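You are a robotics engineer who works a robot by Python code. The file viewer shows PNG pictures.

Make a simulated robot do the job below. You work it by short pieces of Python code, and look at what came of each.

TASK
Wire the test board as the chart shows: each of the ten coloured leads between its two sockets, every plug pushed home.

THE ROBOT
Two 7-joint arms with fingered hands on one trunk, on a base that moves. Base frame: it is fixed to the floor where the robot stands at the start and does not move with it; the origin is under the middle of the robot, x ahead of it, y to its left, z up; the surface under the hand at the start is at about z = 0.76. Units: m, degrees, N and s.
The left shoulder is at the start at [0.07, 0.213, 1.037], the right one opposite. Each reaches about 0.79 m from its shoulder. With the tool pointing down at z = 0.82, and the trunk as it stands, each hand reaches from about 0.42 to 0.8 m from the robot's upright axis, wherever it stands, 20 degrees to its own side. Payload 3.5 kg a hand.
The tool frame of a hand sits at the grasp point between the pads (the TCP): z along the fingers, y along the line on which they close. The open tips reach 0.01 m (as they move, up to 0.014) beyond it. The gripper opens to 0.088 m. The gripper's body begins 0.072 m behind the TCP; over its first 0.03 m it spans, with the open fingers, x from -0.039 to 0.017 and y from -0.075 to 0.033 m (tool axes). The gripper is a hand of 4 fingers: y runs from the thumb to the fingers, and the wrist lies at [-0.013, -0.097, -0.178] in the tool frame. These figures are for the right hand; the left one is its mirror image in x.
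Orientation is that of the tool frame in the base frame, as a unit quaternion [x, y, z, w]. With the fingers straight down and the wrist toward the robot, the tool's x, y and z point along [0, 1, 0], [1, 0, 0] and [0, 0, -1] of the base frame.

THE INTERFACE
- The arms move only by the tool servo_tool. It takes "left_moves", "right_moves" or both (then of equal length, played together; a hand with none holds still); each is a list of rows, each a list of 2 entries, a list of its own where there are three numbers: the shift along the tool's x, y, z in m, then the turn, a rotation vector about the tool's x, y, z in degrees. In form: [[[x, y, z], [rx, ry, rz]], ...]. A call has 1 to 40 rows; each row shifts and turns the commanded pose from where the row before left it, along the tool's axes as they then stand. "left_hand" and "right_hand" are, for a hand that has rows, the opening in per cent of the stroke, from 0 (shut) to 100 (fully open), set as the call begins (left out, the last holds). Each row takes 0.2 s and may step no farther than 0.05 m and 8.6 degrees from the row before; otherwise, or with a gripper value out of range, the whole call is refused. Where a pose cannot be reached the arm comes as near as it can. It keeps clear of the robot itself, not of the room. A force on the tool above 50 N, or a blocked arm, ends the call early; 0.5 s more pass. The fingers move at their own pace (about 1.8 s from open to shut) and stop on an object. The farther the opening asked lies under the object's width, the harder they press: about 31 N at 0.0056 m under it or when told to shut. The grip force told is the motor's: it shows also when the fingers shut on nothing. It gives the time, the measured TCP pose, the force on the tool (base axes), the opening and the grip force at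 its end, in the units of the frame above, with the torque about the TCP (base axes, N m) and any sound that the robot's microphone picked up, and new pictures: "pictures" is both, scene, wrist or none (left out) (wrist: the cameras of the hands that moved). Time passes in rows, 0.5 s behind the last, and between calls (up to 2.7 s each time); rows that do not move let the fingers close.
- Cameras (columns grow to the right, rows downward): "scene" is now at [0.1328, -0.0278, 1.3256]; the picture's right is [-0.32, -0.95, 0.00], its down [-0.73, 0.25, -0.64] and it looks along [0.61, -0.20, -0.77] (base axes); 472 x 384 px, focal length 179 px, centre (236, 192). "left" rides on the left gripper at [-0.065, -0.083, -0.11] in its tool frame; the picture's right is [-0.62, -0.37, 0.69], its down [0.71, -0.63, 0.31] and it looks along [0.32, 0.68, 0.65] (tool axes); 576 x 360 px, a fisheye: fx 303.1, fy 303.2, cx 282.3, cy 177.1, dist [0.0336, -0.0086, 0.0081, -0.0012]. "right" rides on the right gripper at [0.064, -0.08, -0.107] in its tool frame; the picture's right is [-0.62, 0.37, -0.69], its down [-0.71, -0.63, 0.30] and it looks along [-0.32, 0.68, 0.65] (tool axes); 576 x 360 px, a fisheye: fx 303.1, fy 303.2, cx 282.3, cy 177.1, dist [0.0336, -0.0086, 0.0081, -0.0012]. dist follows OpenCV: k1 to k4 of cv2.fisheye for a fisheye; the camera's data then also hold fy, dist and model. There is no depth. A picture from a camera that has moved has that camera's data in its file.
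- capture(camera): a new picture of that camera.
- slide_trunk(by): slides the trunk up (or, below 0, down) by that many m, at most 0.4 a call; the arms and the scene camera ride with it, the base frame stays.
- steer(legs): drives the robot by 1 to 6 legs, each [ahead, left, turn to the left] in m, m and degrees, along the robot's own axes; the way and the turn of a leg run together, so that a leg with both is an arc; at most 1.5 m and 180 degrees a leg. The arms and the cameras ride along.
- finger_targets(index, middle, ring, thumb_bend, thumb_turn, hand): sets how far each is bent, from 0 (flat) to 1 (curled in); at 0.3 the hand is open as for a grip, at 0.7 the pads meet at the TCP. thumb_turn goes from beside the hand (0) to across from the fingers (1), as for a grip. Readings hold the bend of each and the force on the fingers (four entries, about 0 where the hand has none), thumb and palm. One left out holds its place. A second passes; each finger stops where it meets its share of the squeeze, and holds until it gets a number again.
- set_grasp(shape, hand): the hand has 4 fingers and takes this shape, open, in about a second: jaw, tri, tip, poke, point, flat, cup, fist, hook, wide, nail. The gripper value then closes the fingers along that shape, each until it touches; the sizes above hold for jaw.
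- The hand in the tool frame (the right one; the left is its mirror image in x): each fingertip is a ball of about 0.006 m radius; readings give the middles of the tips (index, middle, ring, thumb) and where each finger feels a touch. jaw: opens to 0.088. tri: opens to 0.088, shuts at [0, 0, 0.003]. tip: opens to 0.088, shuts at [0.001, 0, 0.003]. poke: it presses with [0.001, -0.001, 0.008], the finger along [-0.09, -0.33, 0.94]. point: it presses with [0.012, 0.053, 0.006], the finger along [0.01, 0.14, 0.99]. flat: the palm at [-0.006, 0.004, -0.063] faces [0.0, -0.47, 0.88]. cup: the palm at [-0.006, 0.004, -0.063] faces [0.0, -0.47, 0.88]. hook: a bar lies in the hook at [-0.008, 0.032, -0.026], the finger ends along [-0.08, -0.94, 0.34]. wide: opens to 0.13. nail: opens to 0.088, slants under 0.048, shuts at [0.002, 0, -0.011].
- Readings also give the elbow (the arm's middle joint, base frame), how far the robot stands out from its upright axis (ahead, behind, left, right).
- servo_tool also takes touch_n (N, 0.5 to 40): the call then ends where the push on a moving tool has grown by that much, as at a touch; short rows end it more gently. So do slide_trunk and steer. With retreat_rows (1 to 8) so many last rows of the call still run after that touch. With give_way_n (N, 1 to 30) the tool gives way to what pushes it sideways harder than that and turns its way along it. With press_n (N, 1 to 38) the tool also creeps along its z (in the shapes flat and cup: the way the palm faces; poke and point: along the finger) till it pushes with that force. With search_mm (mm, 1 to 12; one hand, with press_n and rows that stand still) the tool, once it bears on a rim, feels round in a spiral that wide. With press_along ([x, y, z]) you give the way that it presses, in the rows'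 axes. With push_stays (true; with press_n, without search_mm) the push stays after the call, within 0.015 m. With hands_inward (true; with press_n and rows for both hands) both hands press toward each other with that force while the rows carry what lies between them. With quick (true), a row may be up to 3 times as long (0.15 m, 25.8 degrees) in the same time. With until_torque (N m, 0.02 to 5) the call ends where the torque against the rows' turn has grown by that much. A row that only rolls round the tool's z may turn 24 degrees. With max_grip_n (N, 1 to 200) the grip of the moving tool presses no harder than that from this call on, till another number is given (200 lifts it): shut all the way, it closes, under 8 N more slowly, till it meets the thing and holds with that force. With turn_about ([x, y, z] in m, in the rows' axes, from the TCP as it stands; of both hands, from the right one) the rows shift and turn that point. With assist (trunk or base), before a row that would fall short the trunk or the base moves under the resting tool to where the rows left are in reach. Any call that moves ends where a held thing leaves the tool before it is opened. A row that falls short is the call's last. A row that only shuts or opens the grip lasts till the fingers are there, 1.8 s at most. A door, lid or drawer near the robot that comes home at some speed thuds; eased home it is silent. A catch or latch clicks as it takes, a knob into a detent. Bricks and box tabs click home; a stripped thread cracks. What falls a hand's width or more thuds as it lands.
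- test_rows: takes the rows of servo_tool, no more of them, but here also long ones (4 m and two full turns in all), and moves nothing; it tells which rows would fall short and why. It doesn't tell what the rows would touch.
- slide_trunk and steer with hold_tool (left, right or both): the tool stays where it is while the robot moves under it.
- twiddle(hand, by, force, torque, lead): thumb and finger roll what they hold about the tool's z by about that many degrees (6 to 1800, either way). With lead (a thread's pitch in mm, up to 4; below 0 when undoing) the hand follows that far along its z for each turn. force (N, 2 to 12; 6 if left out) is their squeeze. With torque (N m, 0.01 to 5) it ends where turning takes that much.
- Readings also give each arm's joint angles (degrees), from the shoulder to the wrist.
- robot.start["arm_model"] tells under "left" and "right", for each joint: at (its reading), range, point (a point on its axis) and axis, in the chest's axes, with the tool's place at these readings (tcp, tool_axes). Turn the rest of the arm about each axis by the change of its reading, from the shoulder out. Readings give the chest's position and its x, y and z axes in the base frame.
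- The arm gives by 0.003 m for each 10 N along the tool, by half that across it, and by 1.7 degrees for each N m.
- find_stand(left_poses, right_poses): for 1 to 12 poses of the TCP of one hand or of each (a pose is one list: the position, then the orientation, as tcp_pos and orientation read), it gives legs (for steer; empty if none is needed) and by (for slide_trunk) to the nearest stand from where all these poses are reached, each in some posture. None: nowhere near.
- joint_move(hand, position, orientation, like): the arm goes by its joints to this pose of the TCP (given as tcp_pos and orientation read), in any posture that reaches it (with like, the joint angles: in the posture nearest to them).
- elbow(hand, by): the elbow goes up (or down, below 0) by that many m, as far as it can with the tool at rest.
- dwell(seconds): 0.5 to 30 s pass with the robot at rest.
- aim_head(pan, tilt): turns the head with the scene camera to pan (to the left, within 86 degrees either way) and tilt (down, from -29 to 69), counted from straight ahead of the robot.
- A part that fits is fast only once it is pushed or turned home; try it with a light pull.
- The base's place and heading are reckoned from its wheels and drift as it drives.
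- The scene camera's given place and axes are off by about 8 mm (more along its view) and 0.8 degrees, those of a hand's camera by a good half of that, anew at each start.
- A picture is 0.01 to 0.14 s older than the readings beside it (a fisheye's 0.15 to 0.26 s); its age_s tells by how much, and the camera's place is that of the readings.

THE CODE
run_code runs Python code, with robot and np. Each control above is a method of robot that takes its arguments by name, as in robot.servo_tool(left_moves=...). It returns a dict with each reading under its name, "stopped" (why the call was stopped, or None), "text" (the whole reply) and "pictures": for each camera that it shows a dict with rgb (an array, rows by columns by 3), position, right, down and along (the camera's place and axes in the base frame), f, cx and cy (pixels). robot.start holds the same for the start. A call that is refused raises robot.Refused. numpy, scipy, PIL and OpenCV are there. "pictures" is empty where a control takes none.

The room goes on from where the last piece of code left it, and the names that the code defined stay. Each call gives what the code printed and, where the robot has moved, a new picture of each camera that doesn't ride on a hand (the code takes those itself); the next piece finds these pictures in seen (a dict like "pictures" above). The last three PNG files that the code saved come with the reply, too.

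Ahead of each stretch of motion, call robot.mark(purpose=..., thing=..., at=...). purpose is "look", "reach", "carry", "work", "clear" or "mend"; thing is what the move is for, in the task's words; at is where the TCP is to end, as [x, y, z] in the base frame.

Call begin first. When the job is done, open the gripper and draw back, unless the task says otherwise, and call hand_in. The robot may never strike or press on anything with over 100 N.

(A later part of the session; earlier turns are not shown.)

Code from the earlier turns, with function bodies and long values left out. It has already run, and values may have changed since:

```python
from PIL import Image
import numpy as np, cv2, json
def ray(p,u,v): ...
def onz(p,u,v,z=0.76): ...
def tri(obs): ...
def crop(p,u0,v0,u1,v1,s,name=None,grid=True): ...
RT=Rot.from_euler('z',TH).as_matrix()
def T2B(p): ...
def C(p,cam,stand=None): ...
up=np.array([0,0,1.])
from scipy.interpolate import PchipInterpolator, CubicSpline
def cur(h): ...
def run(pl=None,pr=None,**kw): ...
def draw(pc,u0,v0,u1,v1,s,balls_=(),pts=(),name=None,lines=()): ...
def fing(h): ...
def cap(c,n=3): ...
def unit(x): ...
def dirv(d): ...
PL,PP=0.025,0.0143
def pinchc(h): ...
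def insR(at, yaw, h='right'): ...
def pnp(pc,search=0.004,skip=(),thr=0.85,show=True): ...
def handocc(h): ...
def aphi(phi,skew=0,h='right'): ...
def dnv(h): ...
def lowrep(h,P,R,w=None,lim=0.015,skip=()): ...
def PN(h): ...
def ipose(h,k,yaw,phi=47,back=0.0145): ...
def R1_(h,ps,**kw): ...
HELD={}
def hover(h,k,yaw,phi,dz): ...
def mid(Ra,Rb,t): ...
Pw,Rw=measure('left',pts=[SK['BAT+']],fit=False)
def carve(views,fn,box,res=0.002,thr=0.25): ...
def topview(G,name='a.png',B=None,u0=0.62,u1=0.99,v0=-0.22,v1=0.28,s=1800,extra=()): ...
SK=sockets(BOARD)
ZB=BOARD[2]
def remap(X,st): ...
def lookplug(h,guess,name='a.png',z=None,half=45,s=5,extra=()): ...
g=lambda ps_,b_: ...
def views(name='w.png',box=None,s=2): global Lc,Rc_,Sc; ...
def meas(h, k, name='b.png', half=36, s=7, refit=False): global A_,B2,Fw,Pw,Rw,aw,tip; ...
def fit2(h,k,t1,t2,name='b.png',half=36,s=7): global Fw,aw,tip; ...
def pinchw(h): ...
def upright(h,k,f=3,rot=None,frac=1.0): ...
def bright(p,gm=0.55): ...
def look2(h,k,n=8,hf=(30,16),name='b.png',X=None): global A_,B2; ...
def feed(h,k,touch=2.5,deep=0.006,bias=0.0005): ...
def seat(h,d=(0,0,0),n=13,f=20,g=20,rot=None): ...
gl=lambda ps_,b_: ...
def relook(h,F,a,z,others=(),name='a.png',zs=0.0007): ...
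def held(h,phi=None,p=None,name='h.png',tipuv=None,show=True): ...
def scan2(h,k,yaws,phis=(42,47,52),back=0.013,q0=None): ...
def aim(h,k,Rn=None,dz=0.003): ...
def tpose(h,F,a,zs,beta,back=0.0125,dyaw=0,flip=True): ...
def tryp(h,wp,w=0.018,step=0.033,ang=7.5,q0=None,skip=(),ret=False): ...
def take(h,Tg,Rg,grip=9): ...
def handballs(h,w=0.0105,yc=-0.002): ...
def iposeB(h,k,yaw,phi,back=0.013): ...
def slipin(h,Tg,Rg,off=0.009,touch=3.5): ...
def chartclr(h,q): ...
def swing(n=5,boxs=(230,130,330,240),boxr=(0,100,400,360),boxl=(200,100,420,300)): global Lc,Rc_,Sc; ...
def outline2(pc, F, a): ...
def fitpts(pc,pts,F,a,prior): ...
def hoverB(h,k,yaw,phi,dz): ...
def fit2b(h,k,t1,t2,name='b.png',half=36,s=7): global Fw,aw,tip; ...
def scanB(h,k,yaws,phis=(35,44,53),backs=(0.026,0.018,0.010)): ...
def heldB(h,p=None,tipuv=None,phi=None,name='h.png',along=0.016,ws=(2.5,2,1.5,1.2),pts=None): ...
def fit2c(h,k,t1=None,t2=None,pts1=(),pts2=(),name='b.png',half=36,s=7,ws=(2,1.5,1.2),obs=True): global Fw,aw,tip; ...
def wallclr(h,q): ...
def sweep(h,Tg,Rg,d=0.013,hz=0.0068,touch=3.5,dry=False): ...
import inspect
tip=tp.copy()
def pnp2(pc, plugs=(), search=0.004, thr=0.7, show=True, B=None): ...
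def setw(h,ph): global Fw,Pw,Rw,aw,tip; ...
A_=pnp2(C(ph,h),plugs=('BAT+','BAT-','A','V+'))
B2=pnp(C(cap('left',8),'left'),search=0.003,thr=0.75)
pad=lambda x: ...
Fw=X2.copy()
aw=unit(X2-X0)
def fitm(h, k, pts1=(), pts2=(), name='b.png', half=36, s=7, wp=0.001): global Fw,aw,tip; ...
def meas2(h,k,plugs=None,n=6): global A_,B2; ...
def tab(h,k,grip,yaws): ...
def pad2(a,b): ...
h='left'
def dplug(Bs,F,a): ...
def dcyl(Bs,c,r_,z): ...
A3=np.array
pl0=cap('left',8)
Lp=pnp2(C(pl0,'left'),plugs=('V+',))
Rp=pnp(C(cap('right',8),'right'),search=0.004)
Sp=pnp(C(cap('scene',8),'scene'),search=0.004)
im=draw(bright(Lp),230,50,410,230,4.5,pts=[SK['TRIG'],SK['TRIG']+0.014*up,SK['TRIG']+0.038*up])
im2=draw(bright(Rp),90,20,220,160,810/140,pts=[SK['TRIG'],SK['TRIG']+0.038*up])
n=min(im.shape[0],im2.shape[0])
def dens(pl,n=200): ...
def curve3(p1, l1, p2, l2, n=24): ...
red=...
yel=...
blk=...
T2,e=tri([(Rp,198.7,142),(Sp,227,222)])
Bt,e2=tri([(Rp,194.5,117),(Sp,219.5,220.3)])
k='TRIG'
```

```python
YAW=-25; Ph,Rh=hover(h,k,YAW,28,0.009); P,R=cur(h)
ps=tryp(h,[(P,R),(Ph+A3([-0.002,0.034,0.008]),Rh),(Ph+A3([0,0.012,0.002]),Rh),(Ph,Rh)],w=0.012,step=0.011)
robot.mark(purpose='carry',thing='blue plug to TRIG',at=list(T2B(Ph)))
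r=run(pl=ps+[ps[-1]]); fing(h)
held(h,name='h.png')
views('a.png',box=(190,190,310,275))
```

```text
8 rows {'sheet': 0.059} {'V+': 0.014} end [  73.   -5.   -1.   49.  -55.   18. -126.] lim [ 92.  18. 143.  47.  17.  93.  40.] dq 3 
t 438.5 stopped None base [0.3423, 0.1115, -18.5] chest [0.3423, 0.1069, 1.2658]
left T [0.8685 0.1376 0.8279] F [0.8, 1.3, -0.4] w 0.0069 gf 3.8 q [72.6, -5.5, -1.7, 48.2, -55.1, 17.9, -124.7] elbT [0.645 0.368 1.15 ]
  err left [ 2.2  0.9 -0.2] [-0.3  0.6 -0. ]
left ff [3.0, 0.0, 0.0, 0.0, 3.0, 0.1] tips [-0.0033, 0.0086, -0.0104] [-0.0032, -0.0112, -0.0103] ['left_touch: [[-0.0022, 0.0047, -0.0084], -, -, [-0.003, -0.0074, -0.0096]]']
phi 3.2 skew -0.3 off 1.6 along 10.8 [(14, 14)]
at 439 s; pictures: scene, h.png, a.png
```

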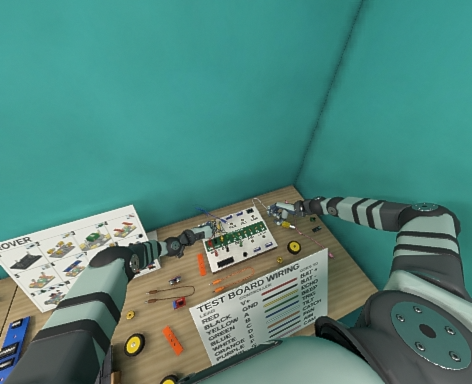

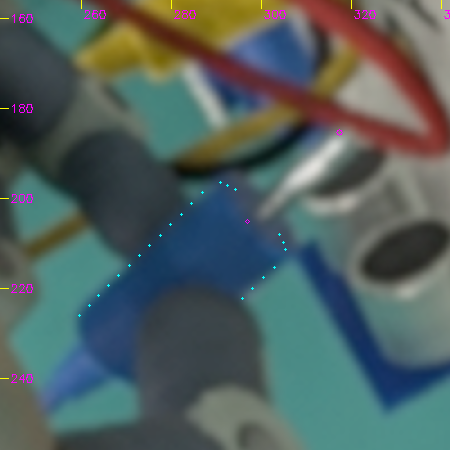

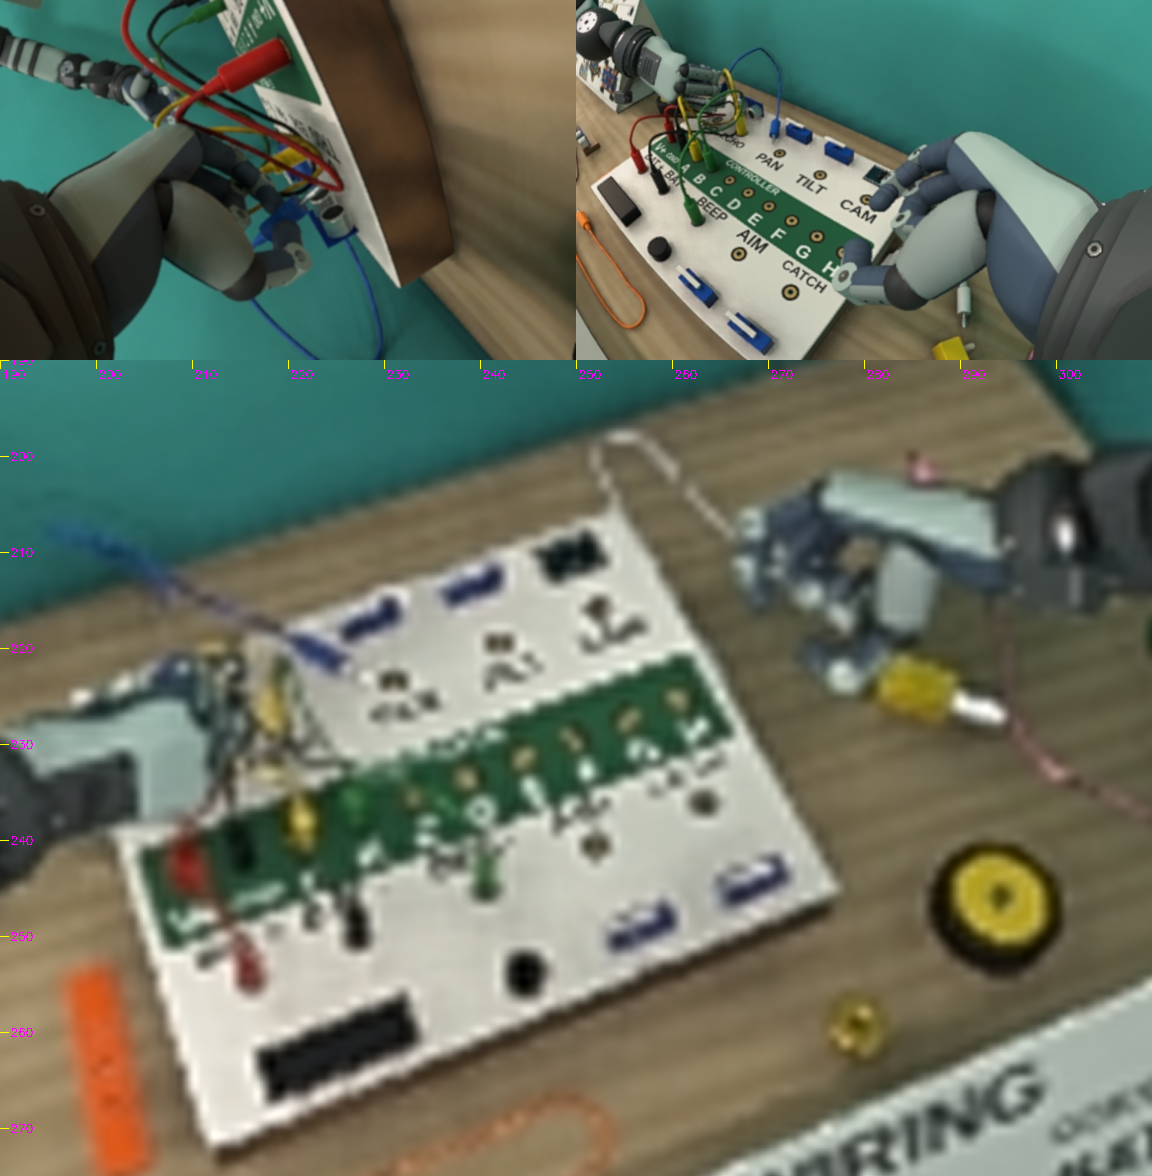

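```python
def look3(h,k,boxA,boxB,plugs=(),name='a.png',H=800,extra=()):
    global A_,B2
    o='left' if h=='right' else 'right'; ph=cap(h,8); A_=pnp2(C(ph,h),plugs=plugs,B=handocc(h)); setw(h,ph); B2=pnp(C(cap(o,8),o),search=0.004,thr=0.8)
    ring=[SK[k]+0.0057*dirv(t) for t in range(0,361,20)]; ims=[]
    for p,b_ in ((A_,boxA),(B2,boxB)):
        ims.append(draw(bright(p),*b_,H/(b_[3]-b_[1]),pts=[SK[k],tip]+list(extra),lines=[ring])[:H-1])
    Image.fromarray(np.hstack(ims)).save(name); print('tip',np.round((tip-SK[k])*1e3,1),np.round(aw,2))
held(h,phi=4,tipuv=(320.5,184.5),name=None)
look3(h,k,(260,120,370,230),(110,80,170,140),plugs=('V+',))
```

```text
phi 2.9 skew -2.3 off 1.9 along 12.3 [(13, 13)]
pnp2 [] [-0.1 -0.1 -0.2] [ 0.01 -0.01  0.01]
pose diff [-0.2 -0.5  0. ]
pnp 10 rms 0.15 [-1.2  0.4 -1. ] [-0.02 -0.1  -0.02]
tip [1.1 1.6 9.1] [-0.38  0.2  -0.9 ]
at 439 s; pictures: a.png
```

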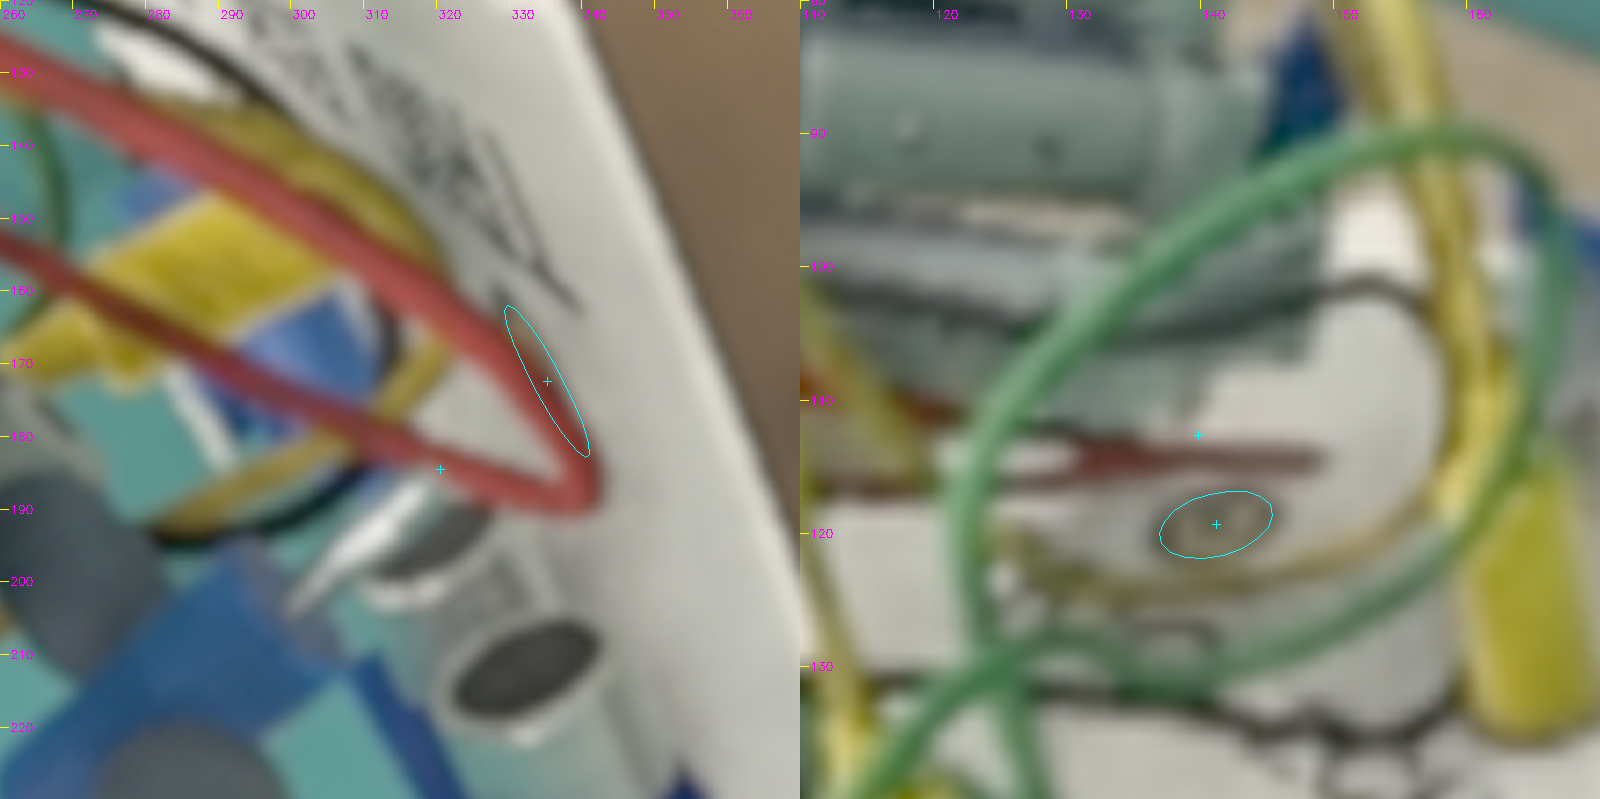

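```python
lo_=curve3(A_,[(341,188),(340,181),(333,171),(320,160),(300,147),(280,137),(260,127)],B2,[(149,114.7),(143,114.9),(135,115.3),(128,116.3),(120,117),(110,117)],8)
hi_=curve3(A_,[(341,188),(333,188),(320,183),(300,173),(280,164),(260,154)],B2,[(149,114.5),(143,114.2),(135,113.3),(128,112.2),(120,111),(110,108)],8)
for X,d in (lo_,hi_): print([tuple(int(round(y)) for y in (x-SK['TRIG'])*1e3) for x in X],np.round(d.max()*1e3,1))
print([np.round((onz(B2,*x,ZB+0.0015)-SK[k])*1e3,1) for x in ((149,114.7),(143,114.9),(135,115.3))])
print([np.round((onz(B2,*x,ZB+0.0015)-SK[k])*1e3,1) for x in ((150,122.3),(143,124),(135,124.3))])
print(A_['position']-SK[k])
```

```text
[(4, 9, 2), (-3, 14, 2), (-10, 16, 4), (-17, 16, 7), (-24, 16, 11), (-29, 14, 14), (-33, 12, 18), (-38, 8, 22)] 1.0
[(11, -3, 2), (8, -6, 6), (4, -10, 9), (-1, -12, 13), (-5, -15, 17), (-9, -19, 21), (-14, -20, 24), (-20, -18, 28)] 1.8
[array([11.8, -2.4,  1.5]), array([6.7, 4.2, 1.5]), array([-0.5, 12.9,  1.5])]
[array([  1.6, -17.5,   1.5]), array([ -6.3, -12.7,   1.5]), array([-13. ,  -4.2,   1.5])]
[-0.06411175  0.12957613  0.02462936]
at 439 s; pictures: none, as the robot has not moved
```

```python
robot.mark(purpose='work',thing='blue plug into TRIG',at=list(T2B(cur(h)[0]+A3([-0.008,0.003,-0.022]))))
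ps=aim(h,k); ps=[(p+A3([0.001,-0.0005,0]),R_) for p,R_ in ps]
r=run(pl=ps)
held(h,tipuv=(320.5,184.5),name=None)
look3(h,k,(280,150,360,230),(122,100,158,136),plugs=('V+',))
```

```text
t 440.6 stopped None base [0.3423, 0.1115, -18.5] chest [0.3422, 0.1068, 1.2658]
left T [0.8701 0.1348 0.8235] F [1.5, 0.0, 1.1] w 0.0069 gf 3.6 q [71.3, -5.8, -1.7, 46.2, -54.4, 17.7, -124.4] elbT [0.641 0.371 1.142]
  err left [ 2.4 -1.   1.6] [ 0.4 -0.4  0. ]
phi 5.3 skew -0.5 off 2.5 along 12.0 [(13, 13)]
pnp2 ['A'] [-0.9 -6.4  0.4] [-3.15  0.07  0.05]
pose diff [0.4 1.6 1.4]
pnp 10 rms 0.13 [-1.   0.5 -0.9] [ 0.02 -0.14 -0.02]
tip [ 4.2 -1.9  5.5] [-0.35  0.12 -0.93]
at 441 s; pictures: scene, a.png
```

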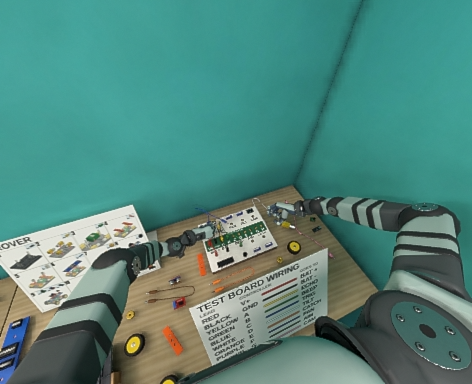

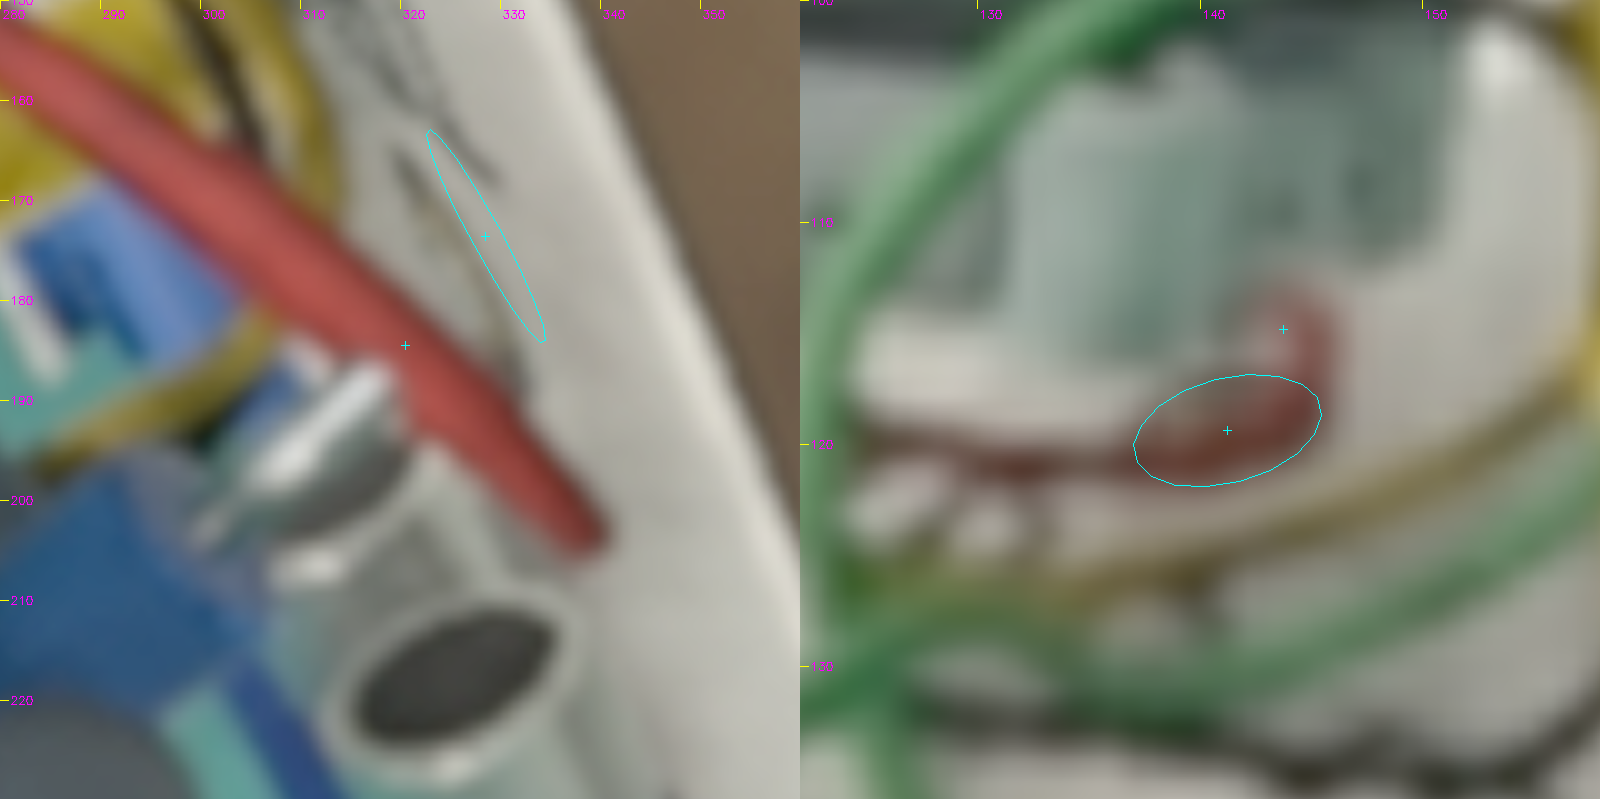

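```python
src=inspect.getsource(pnp2).replace("findsockets(pc,search,thr,())","findsockets(pc,search,thr,tuple(PLUGGED))"); 
exec(src)
ph=cap(h,8); A_=C(ph,h); setw(h,ph); print(np.round((tip-SK[k])*1e3,1))
ring=[SK[k]+0.0057*dirv(t) for t in range(0,361,20)]
im=draw(bright(A_),200,60,380,240,4.5,pts=[SK[k],tip],lines=[ring]); im2=draw(bright(B2),60,70,170,160,9,pts=[SK[k],tip],lines=[ring])
Image.fromarray(np.hstack([im[:809],im2[:809]])).save('a.png')
print(tri([(A_,339,204),(B2,144.5,113)])[0]-SK[k], tri([(A_,325,190),(B2,143,119.5)])[0]-SK[k],tri([(A_,312,179),(B2,137,121)])[0]-SK[k])
```

```text
pose diff [-0.7 -0.2 -0.4]
[ 3.2 -2.3  4.1]
[0.01159144 0.00741365 0.00105854] [ 0.00379506 -0.00033495  0.00127895] [-5.06889573e-03 -4.02022126e-06  4.36444242e-03]
at 441 s; pictures: a.png
```

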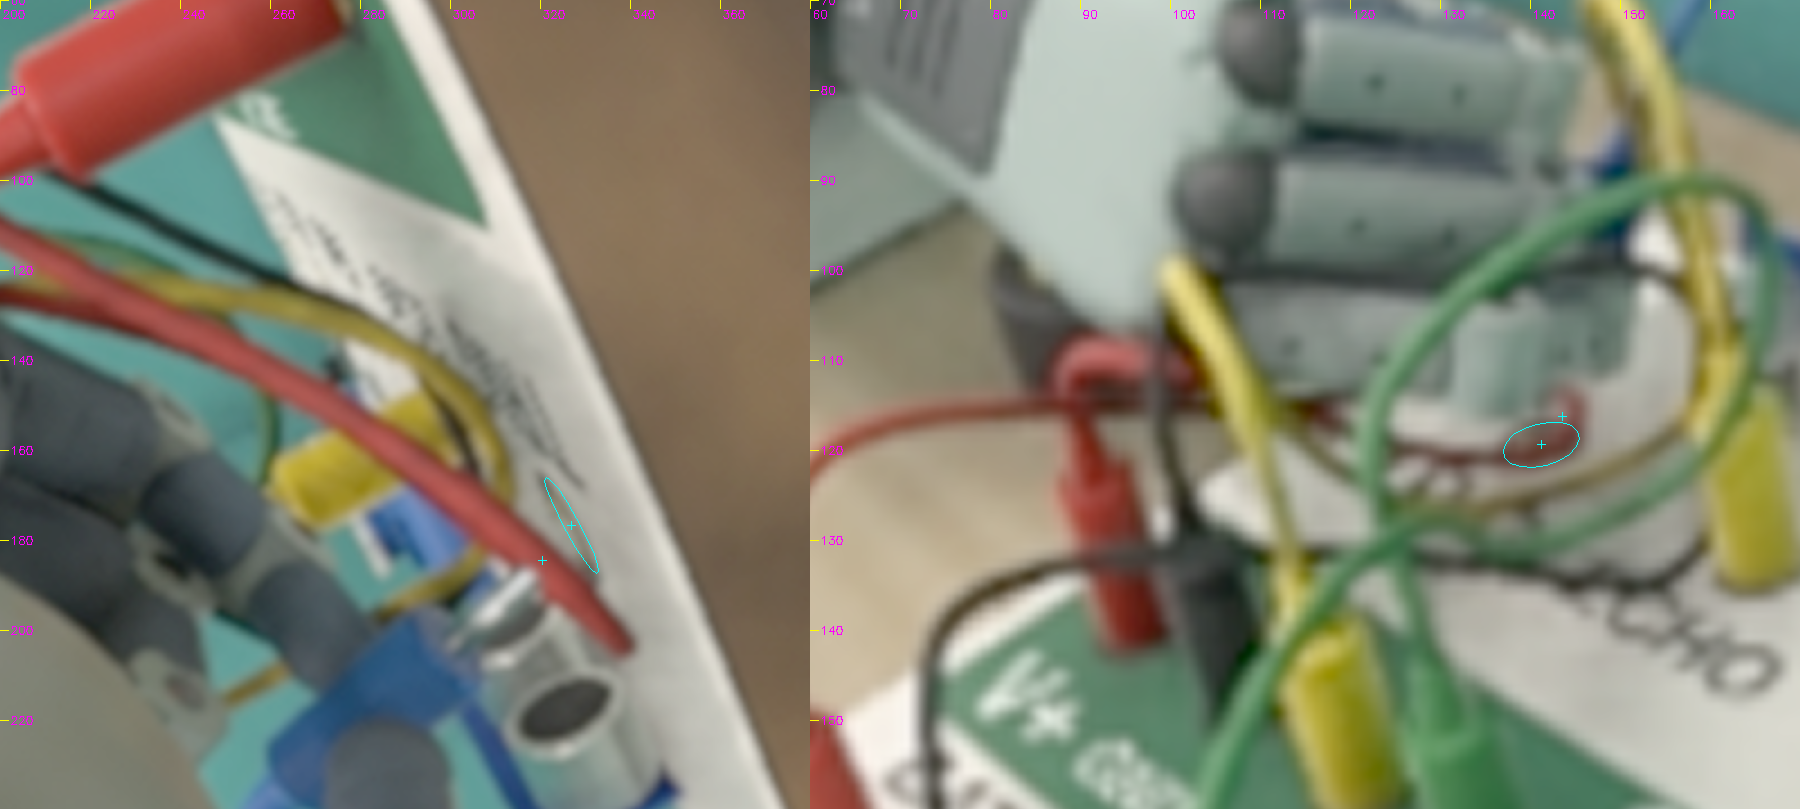

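```python
B2=pnp(C(cap('right',24),'right'),search=0.004,thr=0.8)
def enh(p,b_,s,lo=1,hi=95,sh=1.5):
    x=p['rgb'].astype(np.float32); bl=cv2.GaussianBlur(x,(0,0),1.0); q=dict(p); q['rgb']=np.clip(x+sh*(x-bl),0,255).astype(np.uint8)
    im=crop(q,*b_,s).astype(float); l,hh=np.percentile(im,[lo,hi]); return np.clip((im-l)/(hh-l)*240,0,255).astype(np.uint8)
A2=C(cap('left',16),'left')
Image.fromarray(np.hstack([enh(B2,(125,100,160,130),24),enh(A2,(290,160,350,220),12)])).save('a.png')
for uv in ((140.5,117.8),(142,117),(139.5,118)): X,e=tri([(A_,320.5,184.5),(B2,*uv)]); print(uv,np.round((X-SK[k])*1e3,1),e)
```

```text
pnp 10 rms 0.13 [-1.   0.5 -0.9] [ 0.02 -0.14 -0.02]
(140.5, 117.8) [0.6 0.8 3.4] [array([ 1.1, -2.8]), array([ 0.2, -1.1])]
(142, 117) [ 1.9 -0.7  3.7] [array([ 0.6, -1.4]), array([ 0.1, -0.5])]
(139.5, 118) [-0.2  2.   3.4] [array([ 1.3, -3.3]), array([ 0.2, -1.2])]
at 441 s; pictures: a.png
```

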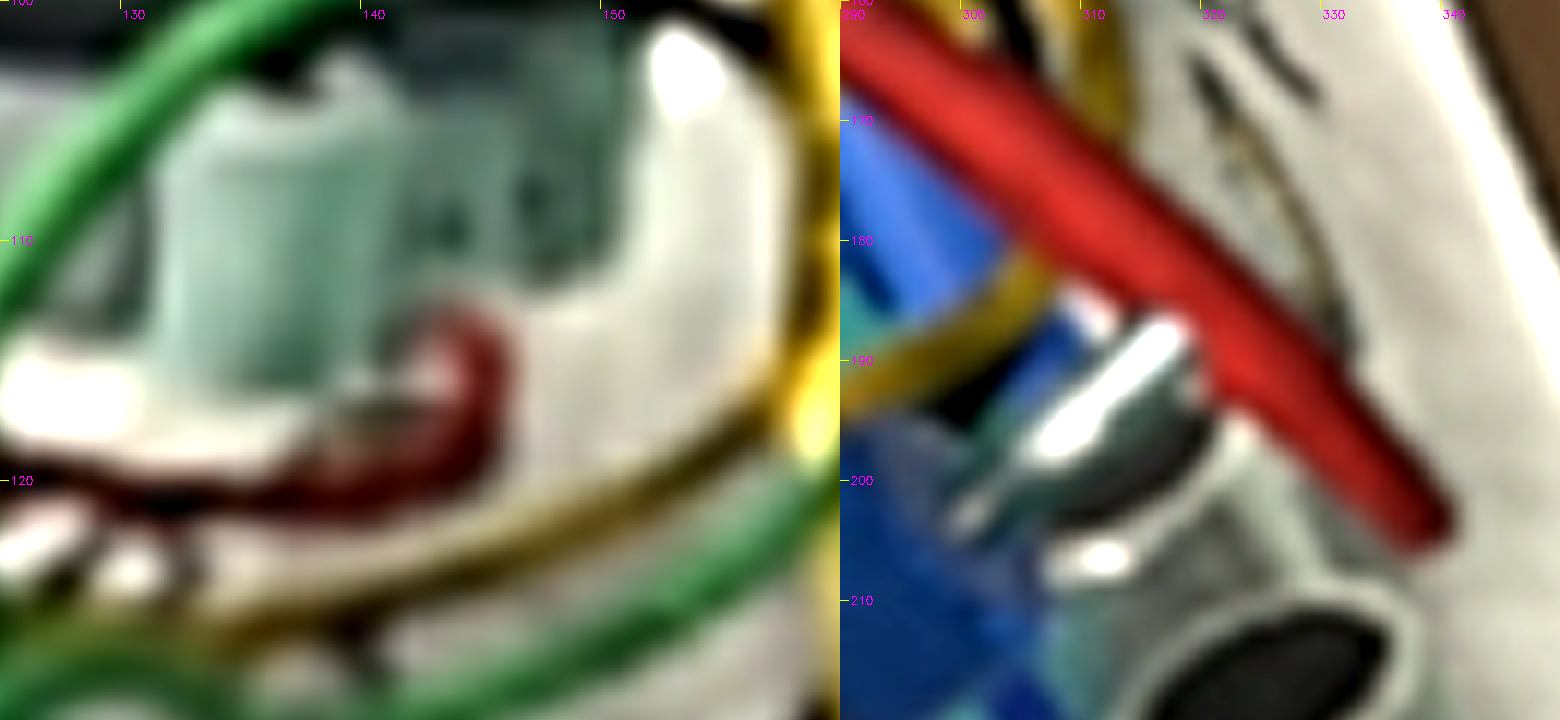

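```python
P,R=cur(h); t0=tip-SK[k]   # (3.2,-2.3,4.1) by the in-hand fit, maybe (1.5,1,4)
robot.mark(purpose='work',thing='push the red cord off TRIG',at=list(T2B(P)))
D=[(0,0.001,-0.002),(0.0005,-0.003,-0.0028),(0.001,-0.007,-0.0028),(0.001,-0.010,-0.0028),(0.001,-0.010,-0.0025),(0,-0.006,-0.002),(-0.001,-0.002,-0.0015),(-0.0015,0.001,-0.0012),(-0.0015,0.001,-0.0012)]
r=run(pl=[(P+A3(d),R) for d in D]); fing(h)
held(h,tipuv=None,name=None)
look3(h,k,(280,150,360,230),(122,100,158,136))
```

```text
t 442.6 stopped None base [0.3423, 0.1114, -18.5] chest [0.3423, 0.1065, 1.2658]
left T [0.8681 0.1346 0.8221] F [0.2, -0.9, 1.4] w 0.0069 gf 4.3 q [71.5, -5.9, -2.0, 46.9, -54.5, 18.4, -124.7] elbT [0.642 0.366 1.148]
  err left [-0.5 -1.3 -0.2] [ 0.  -0.   0.1]
left ff [3.0, 0.0, 0.0, 0.0, 3.1, 0.0] tips [-0.0033, 0.0086, -0.0104] [-0.0032, -0.0112, -0.0103] ['left_touch: [[-0.0031, 0.0048, -0.0092], -, -, [-0.0033, -0.007, -0.0101]]']
phi 6.2 skew 0.2 off 2.3 along 12.8 [(17, 17)]
pnp2 [] [0. 0. 0.] [0. 0. 0.]
pose diff [-0.4  0.2 -0.6]
pnp 9 rms 0.11 [-0.9  0.2 -0.9] [-0.04 -0.16 -0.04]
tip [ 1.2 -2.3  1.5] [-0.35  0.15 -0.93]
at 443 s; pictures: scene, a.png
```

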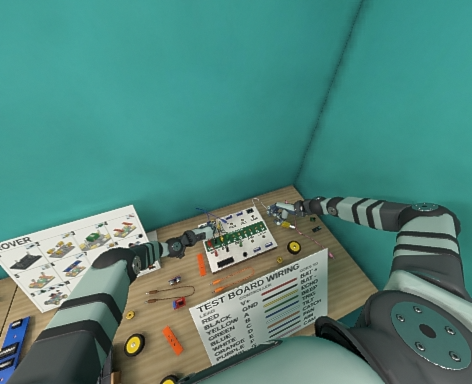

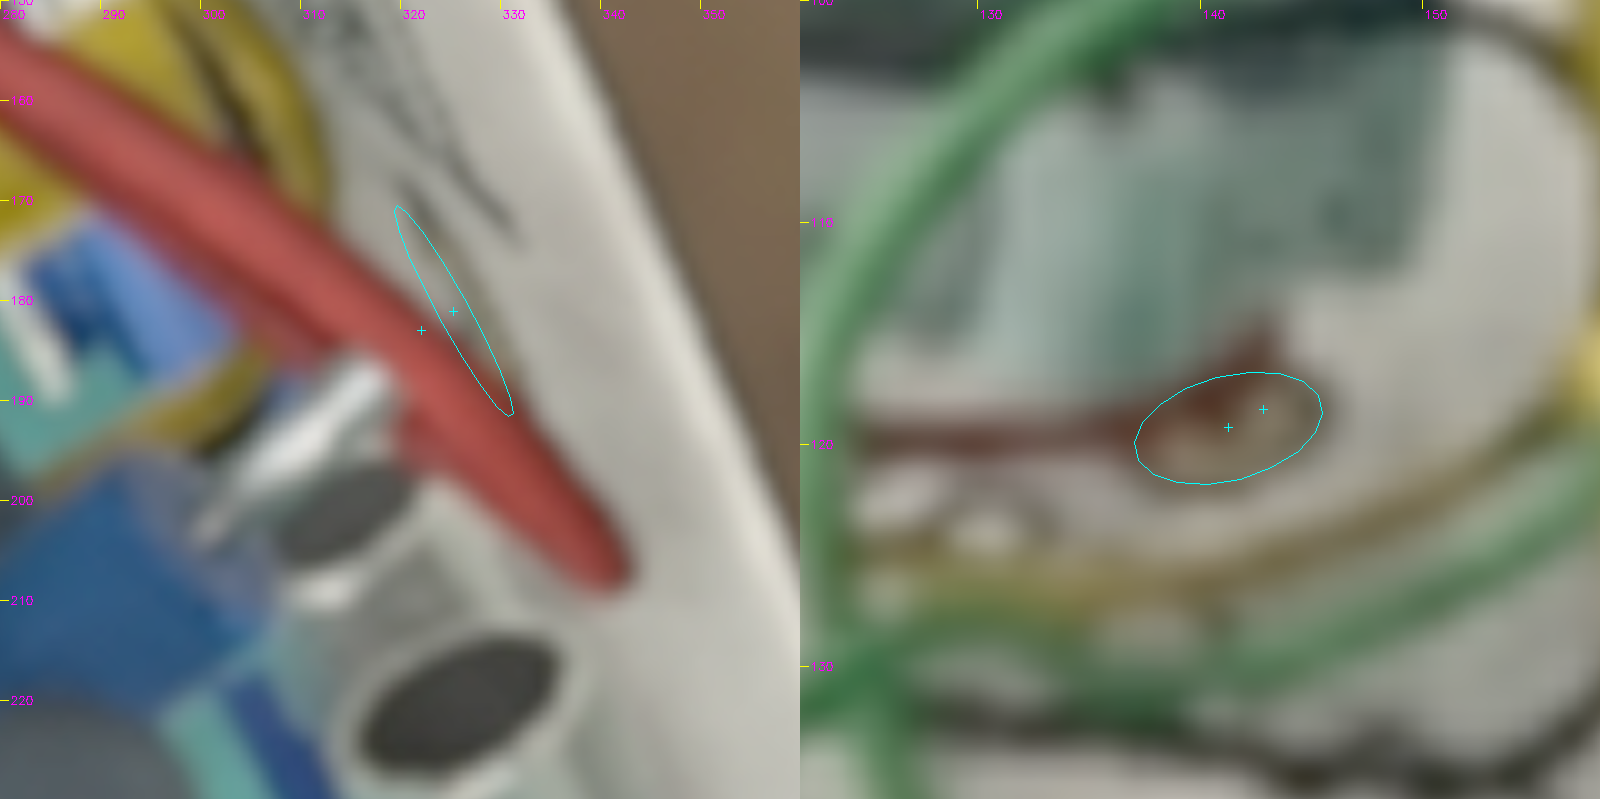

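```python
X,d=curve3(A_,[(340,208),(331,201),(322,194),(310,184),(298,174),(280,161)],B2,[(142,112),(143,114.5),(141.5,117),(138,119),(132,119.8),(124,119.8),(118,118)],10)
print([tuple(round(float(y),1) for y in (x-SK['TRIG'])*1e3) for x in X],np.round(d*1e3,1))
print('pinch',np.round((pinchw(h)-SK[k])*1e3,1),'pin',[np.round((Fw+s*aw-SK[k])*1e3,1) for s in (0,0.007,0.0143)])
A2=C(cap('left',16),'left'); B3=C(cap('right',16),'right')
Image.fromarray(np.hstack([enh(B3,(60,70,170,160),8,sh=0.7),enh(A2,(170,70,350,250),4,sh=0.5)])).save('a.png')
```

```text
[(10.2, 11.0, 0.7), (8.5, 7.5, 1.9), (6.4, 3.6, 3.1), (4.0, 0.1, 4.6), (1.2, -3.0, 5.9), (-1.3, -5.6, 7.2), (-4.4, -8.4, 8.7), (-7.7, -10.6, 10.3), (-11.1, -12.7, 12.1), (-14.8, -13.8, 14.0)] [0.2 0.2 0.1 0.1 0.2 0.  0.2 0.  0.1 0.2]
pinch [ 8.7 -5.4 27.5] pin [array([ 6.2, -4.4, 14.7]), array([ 3.8, -3.4,  8.2]), array([ 1.2, -2.3,  1.5])]
at 443 s; pictures: a.png
```

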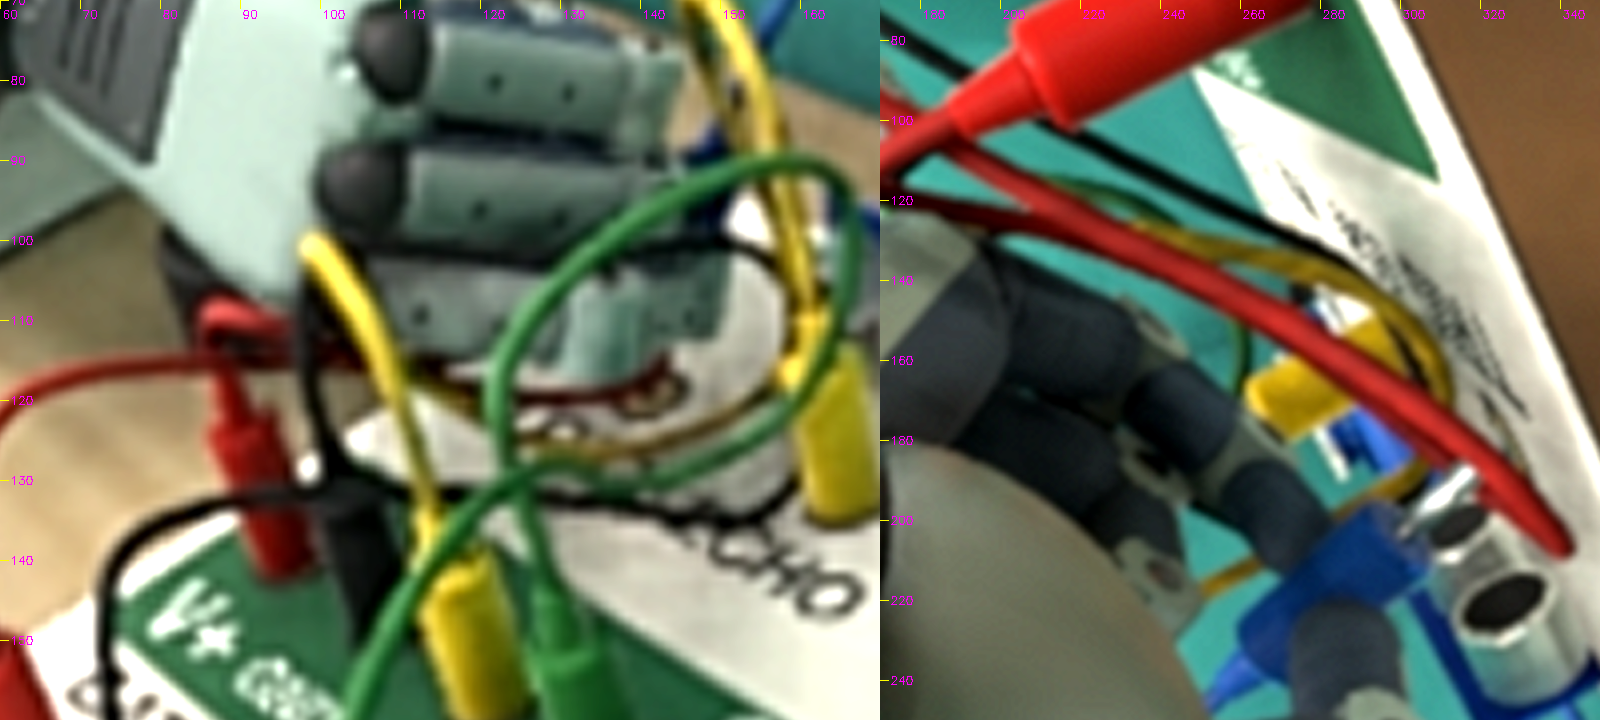

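```python
P,R=cur(h)
robot.mark(purpose='work',thing='blue plug into TRIG',at=list(T2B(P+A3([-0.006,0.003,-0.016]))))
sh=A3([0.0012,-0.0026,0])
ps=[(P+sh+0.0*up,R)]*2+[(P+sh-0.001*(i+1)*up,R) for i in range(6)]
r=run(pl=ps,touch_n=2); fing(h); print(np.round((cur(h)[0]-P)*1e3,1))
look3(h,k,(280,150,360,230),(122,100,158,136))
```

```text
t 444.7 stopped None base [0.3423, 0.1115, -18.5] chest [0.3422, 0.1067, 1.2658]
left T [0.8692 0.133  0.8162] F [1.1, 0.1, 0.7] w 0.0063 gf 9.2 q [69.6, -5.9, -1.9, 43.9, -54.0, 17.4, -123.7] elbT [0.638 0.369 1.136]
  err left [-0.1  1.   0.1] [ 0.   0.1 -0. ]
left ff [6.8, 0.1, 0.1, 0.0, 6.7, 0.1] tips [-0.0028, 0.008, -0.0107] [-0.0014, -0.0108, -0.0124] ['left_touch: [[-0.0009, 0.0051, -0.0078], -, -, [-0.0024, -0.0053, -0.0104]]']
[ 1.1 -1.6 -5.9]
pnp2 [] [0. 0. 0.] [0. 0. 0.]
pose diff [-0.6  0.6  0.2]
pnp 9 rms 0.11 [-1.   0.2 -1. ] [-0.03 -0.15 -0.04]
tip [ 2.1 -3.5 -3.6] [-0.35  0.15 -0.93]
at 445 s; pictures: scene, a.png
```

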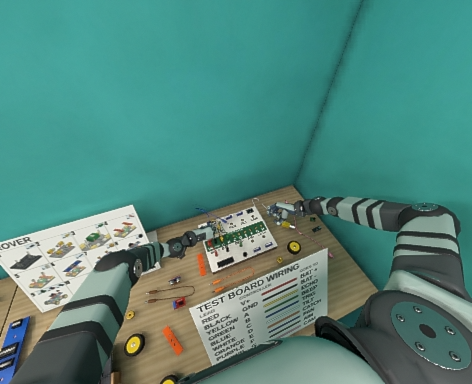

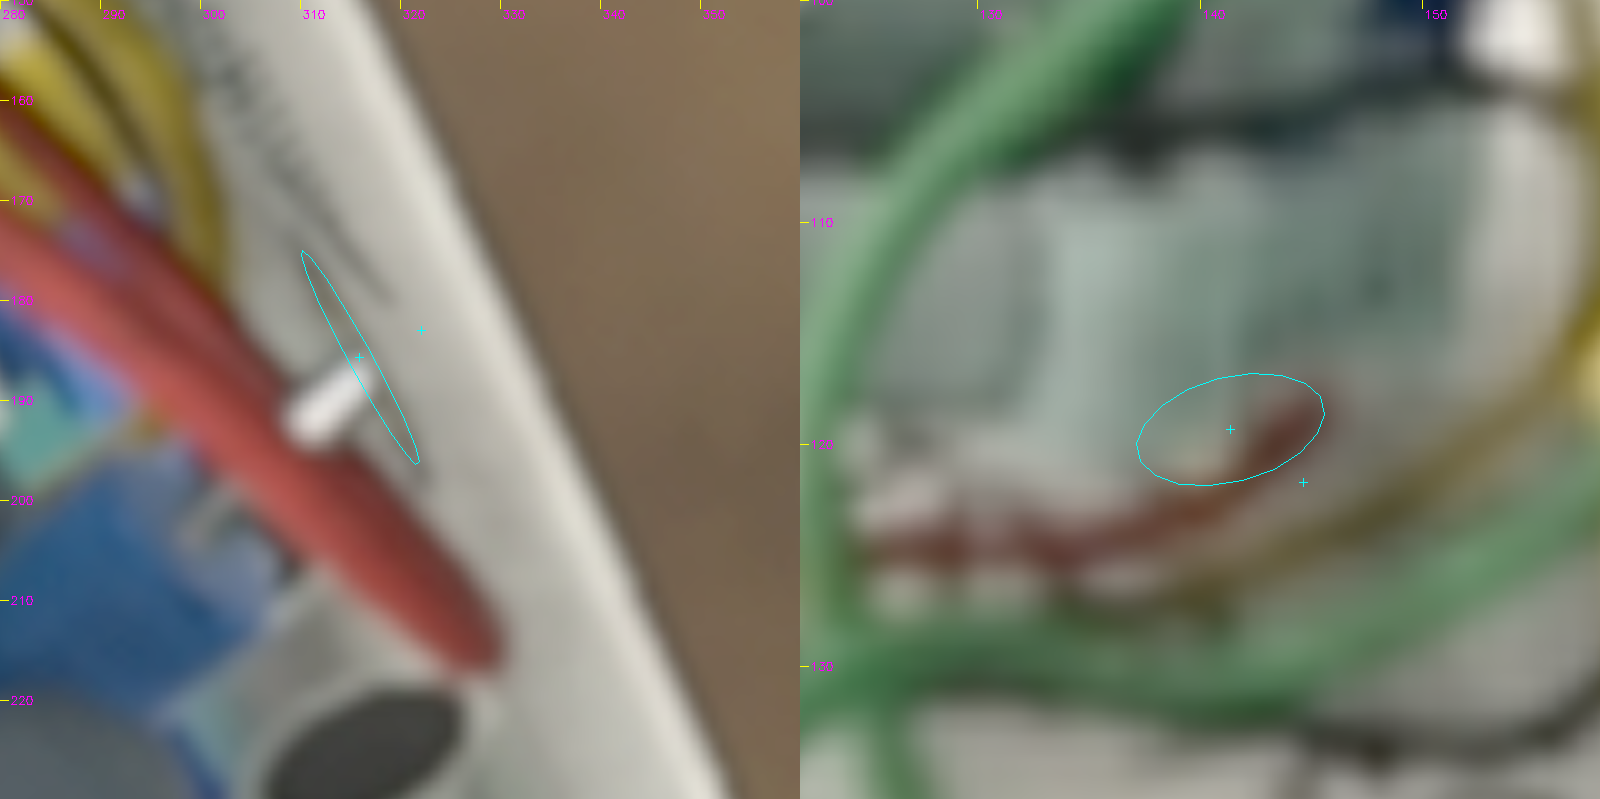

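```python
cw=pinchw(h); print(np.round((cw-SK[k])*1e3,1))
tp=SK[k]-0.002*up; aw=unit(tp-cw); Fw=tp-PP*aw; tip=tp.copy(); HELD[h]=(Rw.T@(Fw-Pw),Rw.T@aw,Rw.T@(cw-Pw))
r=upright(h,k,f=3,rot=insR(aphi(45,0,h),YAW))
look3(h,k,(270,160,350,240),(122,100,158,136)); print(np.round((pinchw(h)-SK[k])*1e3,1))
```

```text
[ 9.7 -7.1 23.7]
pinch offset mm [-9.7  7.1  0. ] height 23.7 by touch [ -9.7   7.1 -23.7]
t 447.1 stopped None base [0.3423, 0.1115, -18.5] chest [0.3433, 0.1076, 1.2659]
left T [0.8588 0.1401 0.8144] F [1.1, -2.4, 2.8] w 0.0046 gf 9.1 q [78.1, -7.7, -2.2, 51.5, -47.4, 6.4, -110.7] elbT [0.655 0.357 1.177]
  err left [ 0.5 -0.5  0.9] [-0.3 -0.2 -0. ]
left ff [9.4, 0.0, 0.0, 0.0, 8.1, 0.0] tips [-0.0036, 0.0089, -0.009] [-0.0031, -0.0111, -0.0115] ['left_touch: [[-0.0051, 0.005, -0.0064], -, -, [-0.0022, -0.006, -0.0089]]']
[] mean F (T) [ 1.1 -2.5  1.3]
pnp2 ['D'] [-3.  -2.6 -0.5] [ 0.14 -0.13 -0.02]
pose diff [-4.7 -1.5  1.4]
pnp 8 rms 0.10 [-0.8  0.3 -1.1] [-0.03 -0.19 -0.03]
tip [-19.3   7.6   4.5] [-0.55  0.36 -0.75]
[-3.8 -2.4 23.7]
at 447 s; pictures: scene, a.png
```

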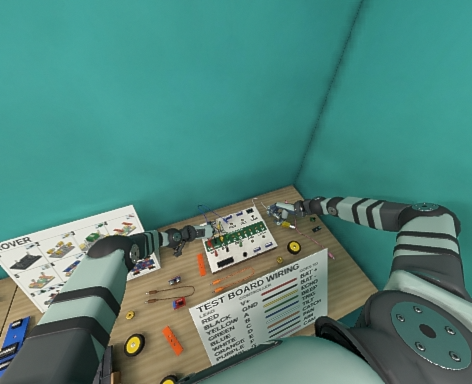

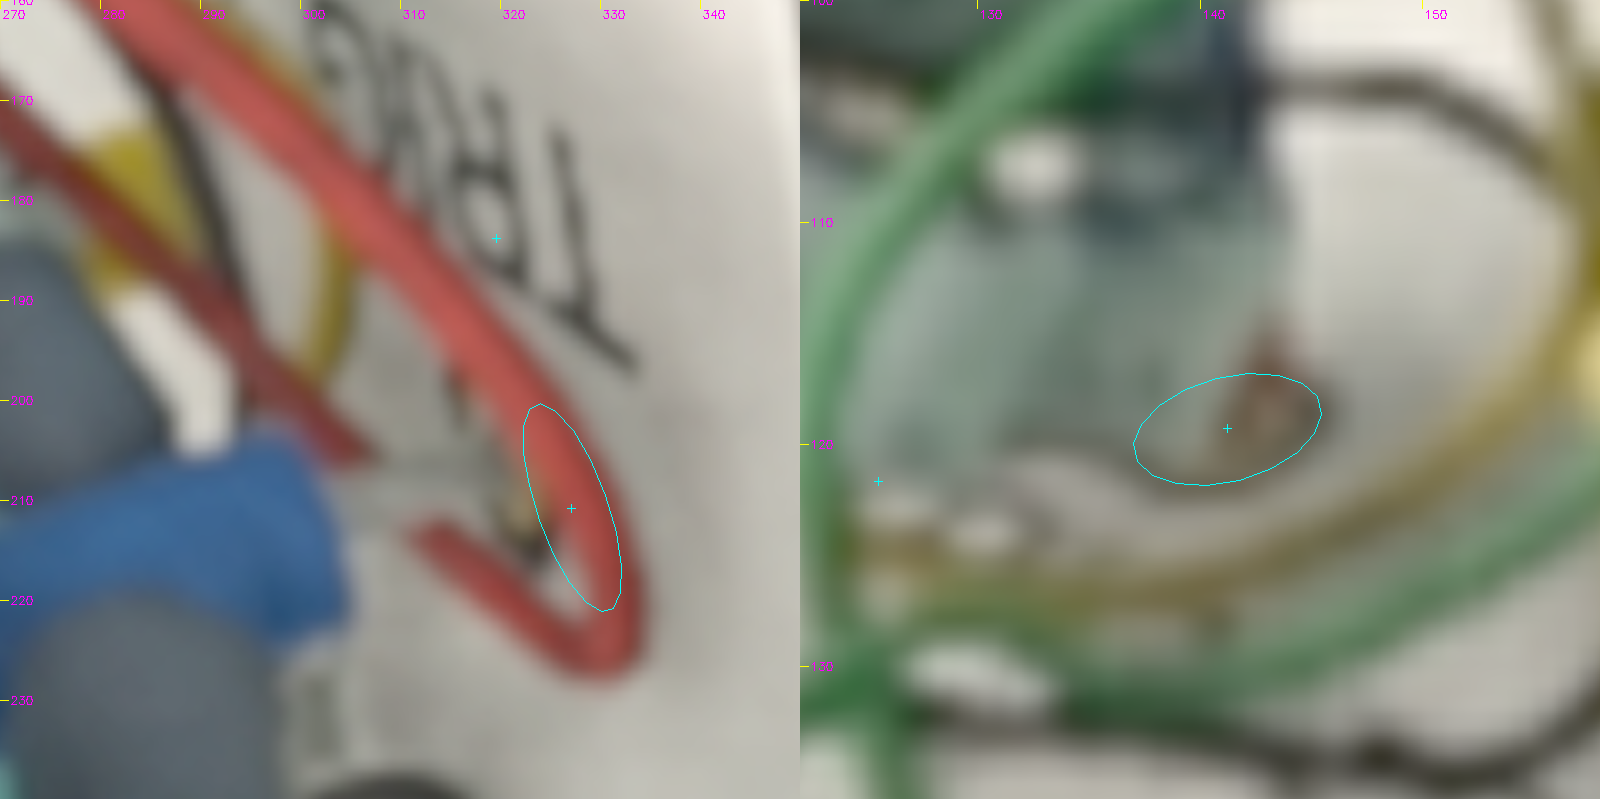

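```python
def look4(h,k,boxA,boxB,name='a.png',H=800,extra=()):
    global A_,B2
    o='left' if h=='right' else 'right'; ph=cap(h,8); A_=C(ph,h); setw(h,ph); B2=pnp(C(cap(o,8),o),search=0.004,thr=0.8)
    ring=[SK[k]+0.0057*dirv(t) for t in range(0,361,20)]; ims=[]
    for p,b_ in ((A_,boxA),(B2,boxB)):
        ims.append(draw(bright(p),*b_,H/(b_[3]-b_[1]),pts=[SK[k],pinchw(h)]+list(extra),lines=[ring,[SK[k],SK[k]+0.035*up]])[:H-1])
    Image.fromarray(np.hstack(ims)).save(name); print('pinch',np.round((pinchw(h)-SK[k])*1e3,1))
P0,R0_=cur(h); c=PN(h); rot=insR(aphi(31,0,h),YAW); d=A3([0.0007,-0.0013,0])
ps=[(P0+R0_@c+d*min(1,(i+1)/2)-mid(R0_,rot,(i+1)/4)@c,mid(R0_,rot,(i+1)/4)) for i in range(4)]
r=R1_(h,ps+[ps[-1]]*2,press_n=3,press_along=dnv(h)); fing(h); print(np.round(RT.T@A3(r[h+'_mean force']),1))
look4(h,k,(250,150,350,250),(118,96,162,140))
```

```text
t 448.5 stopped None base [0.3423, 0.1115, -18.5] chest [0.3429, 0.108, 1.2659]
left T [0.8583 0.1392 0.8151] F [-0.9, -1.6, 2.7] w 0.0046 gf 8.5 q [72.9, -6.4, -3.3, 49.9, -53.9, 17.8, -122.8] elbT [0.647 0.365 1.154]
  err left [-2.2  0.8 -1.7] [-0.1  0.6  0.2]
left ff [8.3, 0.1, 0.0, 0.0, 7.5, 0.0] tips [-0.0036, 0.0089, -0.009] [-0.0031, -0.0111, -0.0115] ['left_touch: [[-0.0049, 0.0054, -0.0058], -, -, [-0.0022, -0.0062, -0.0074]]']
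[ 0.2 -1.2  3. ]
pose diff [ 0.2  0.4 -0.1]
pnp 9 rms 0.12 [-1.1  0.1 -1.1] [-0.04 -0.16 -0.05]
pinch [ 0.4 -1.5 20.6]
at 449 s; pictures: scene, a.png
```

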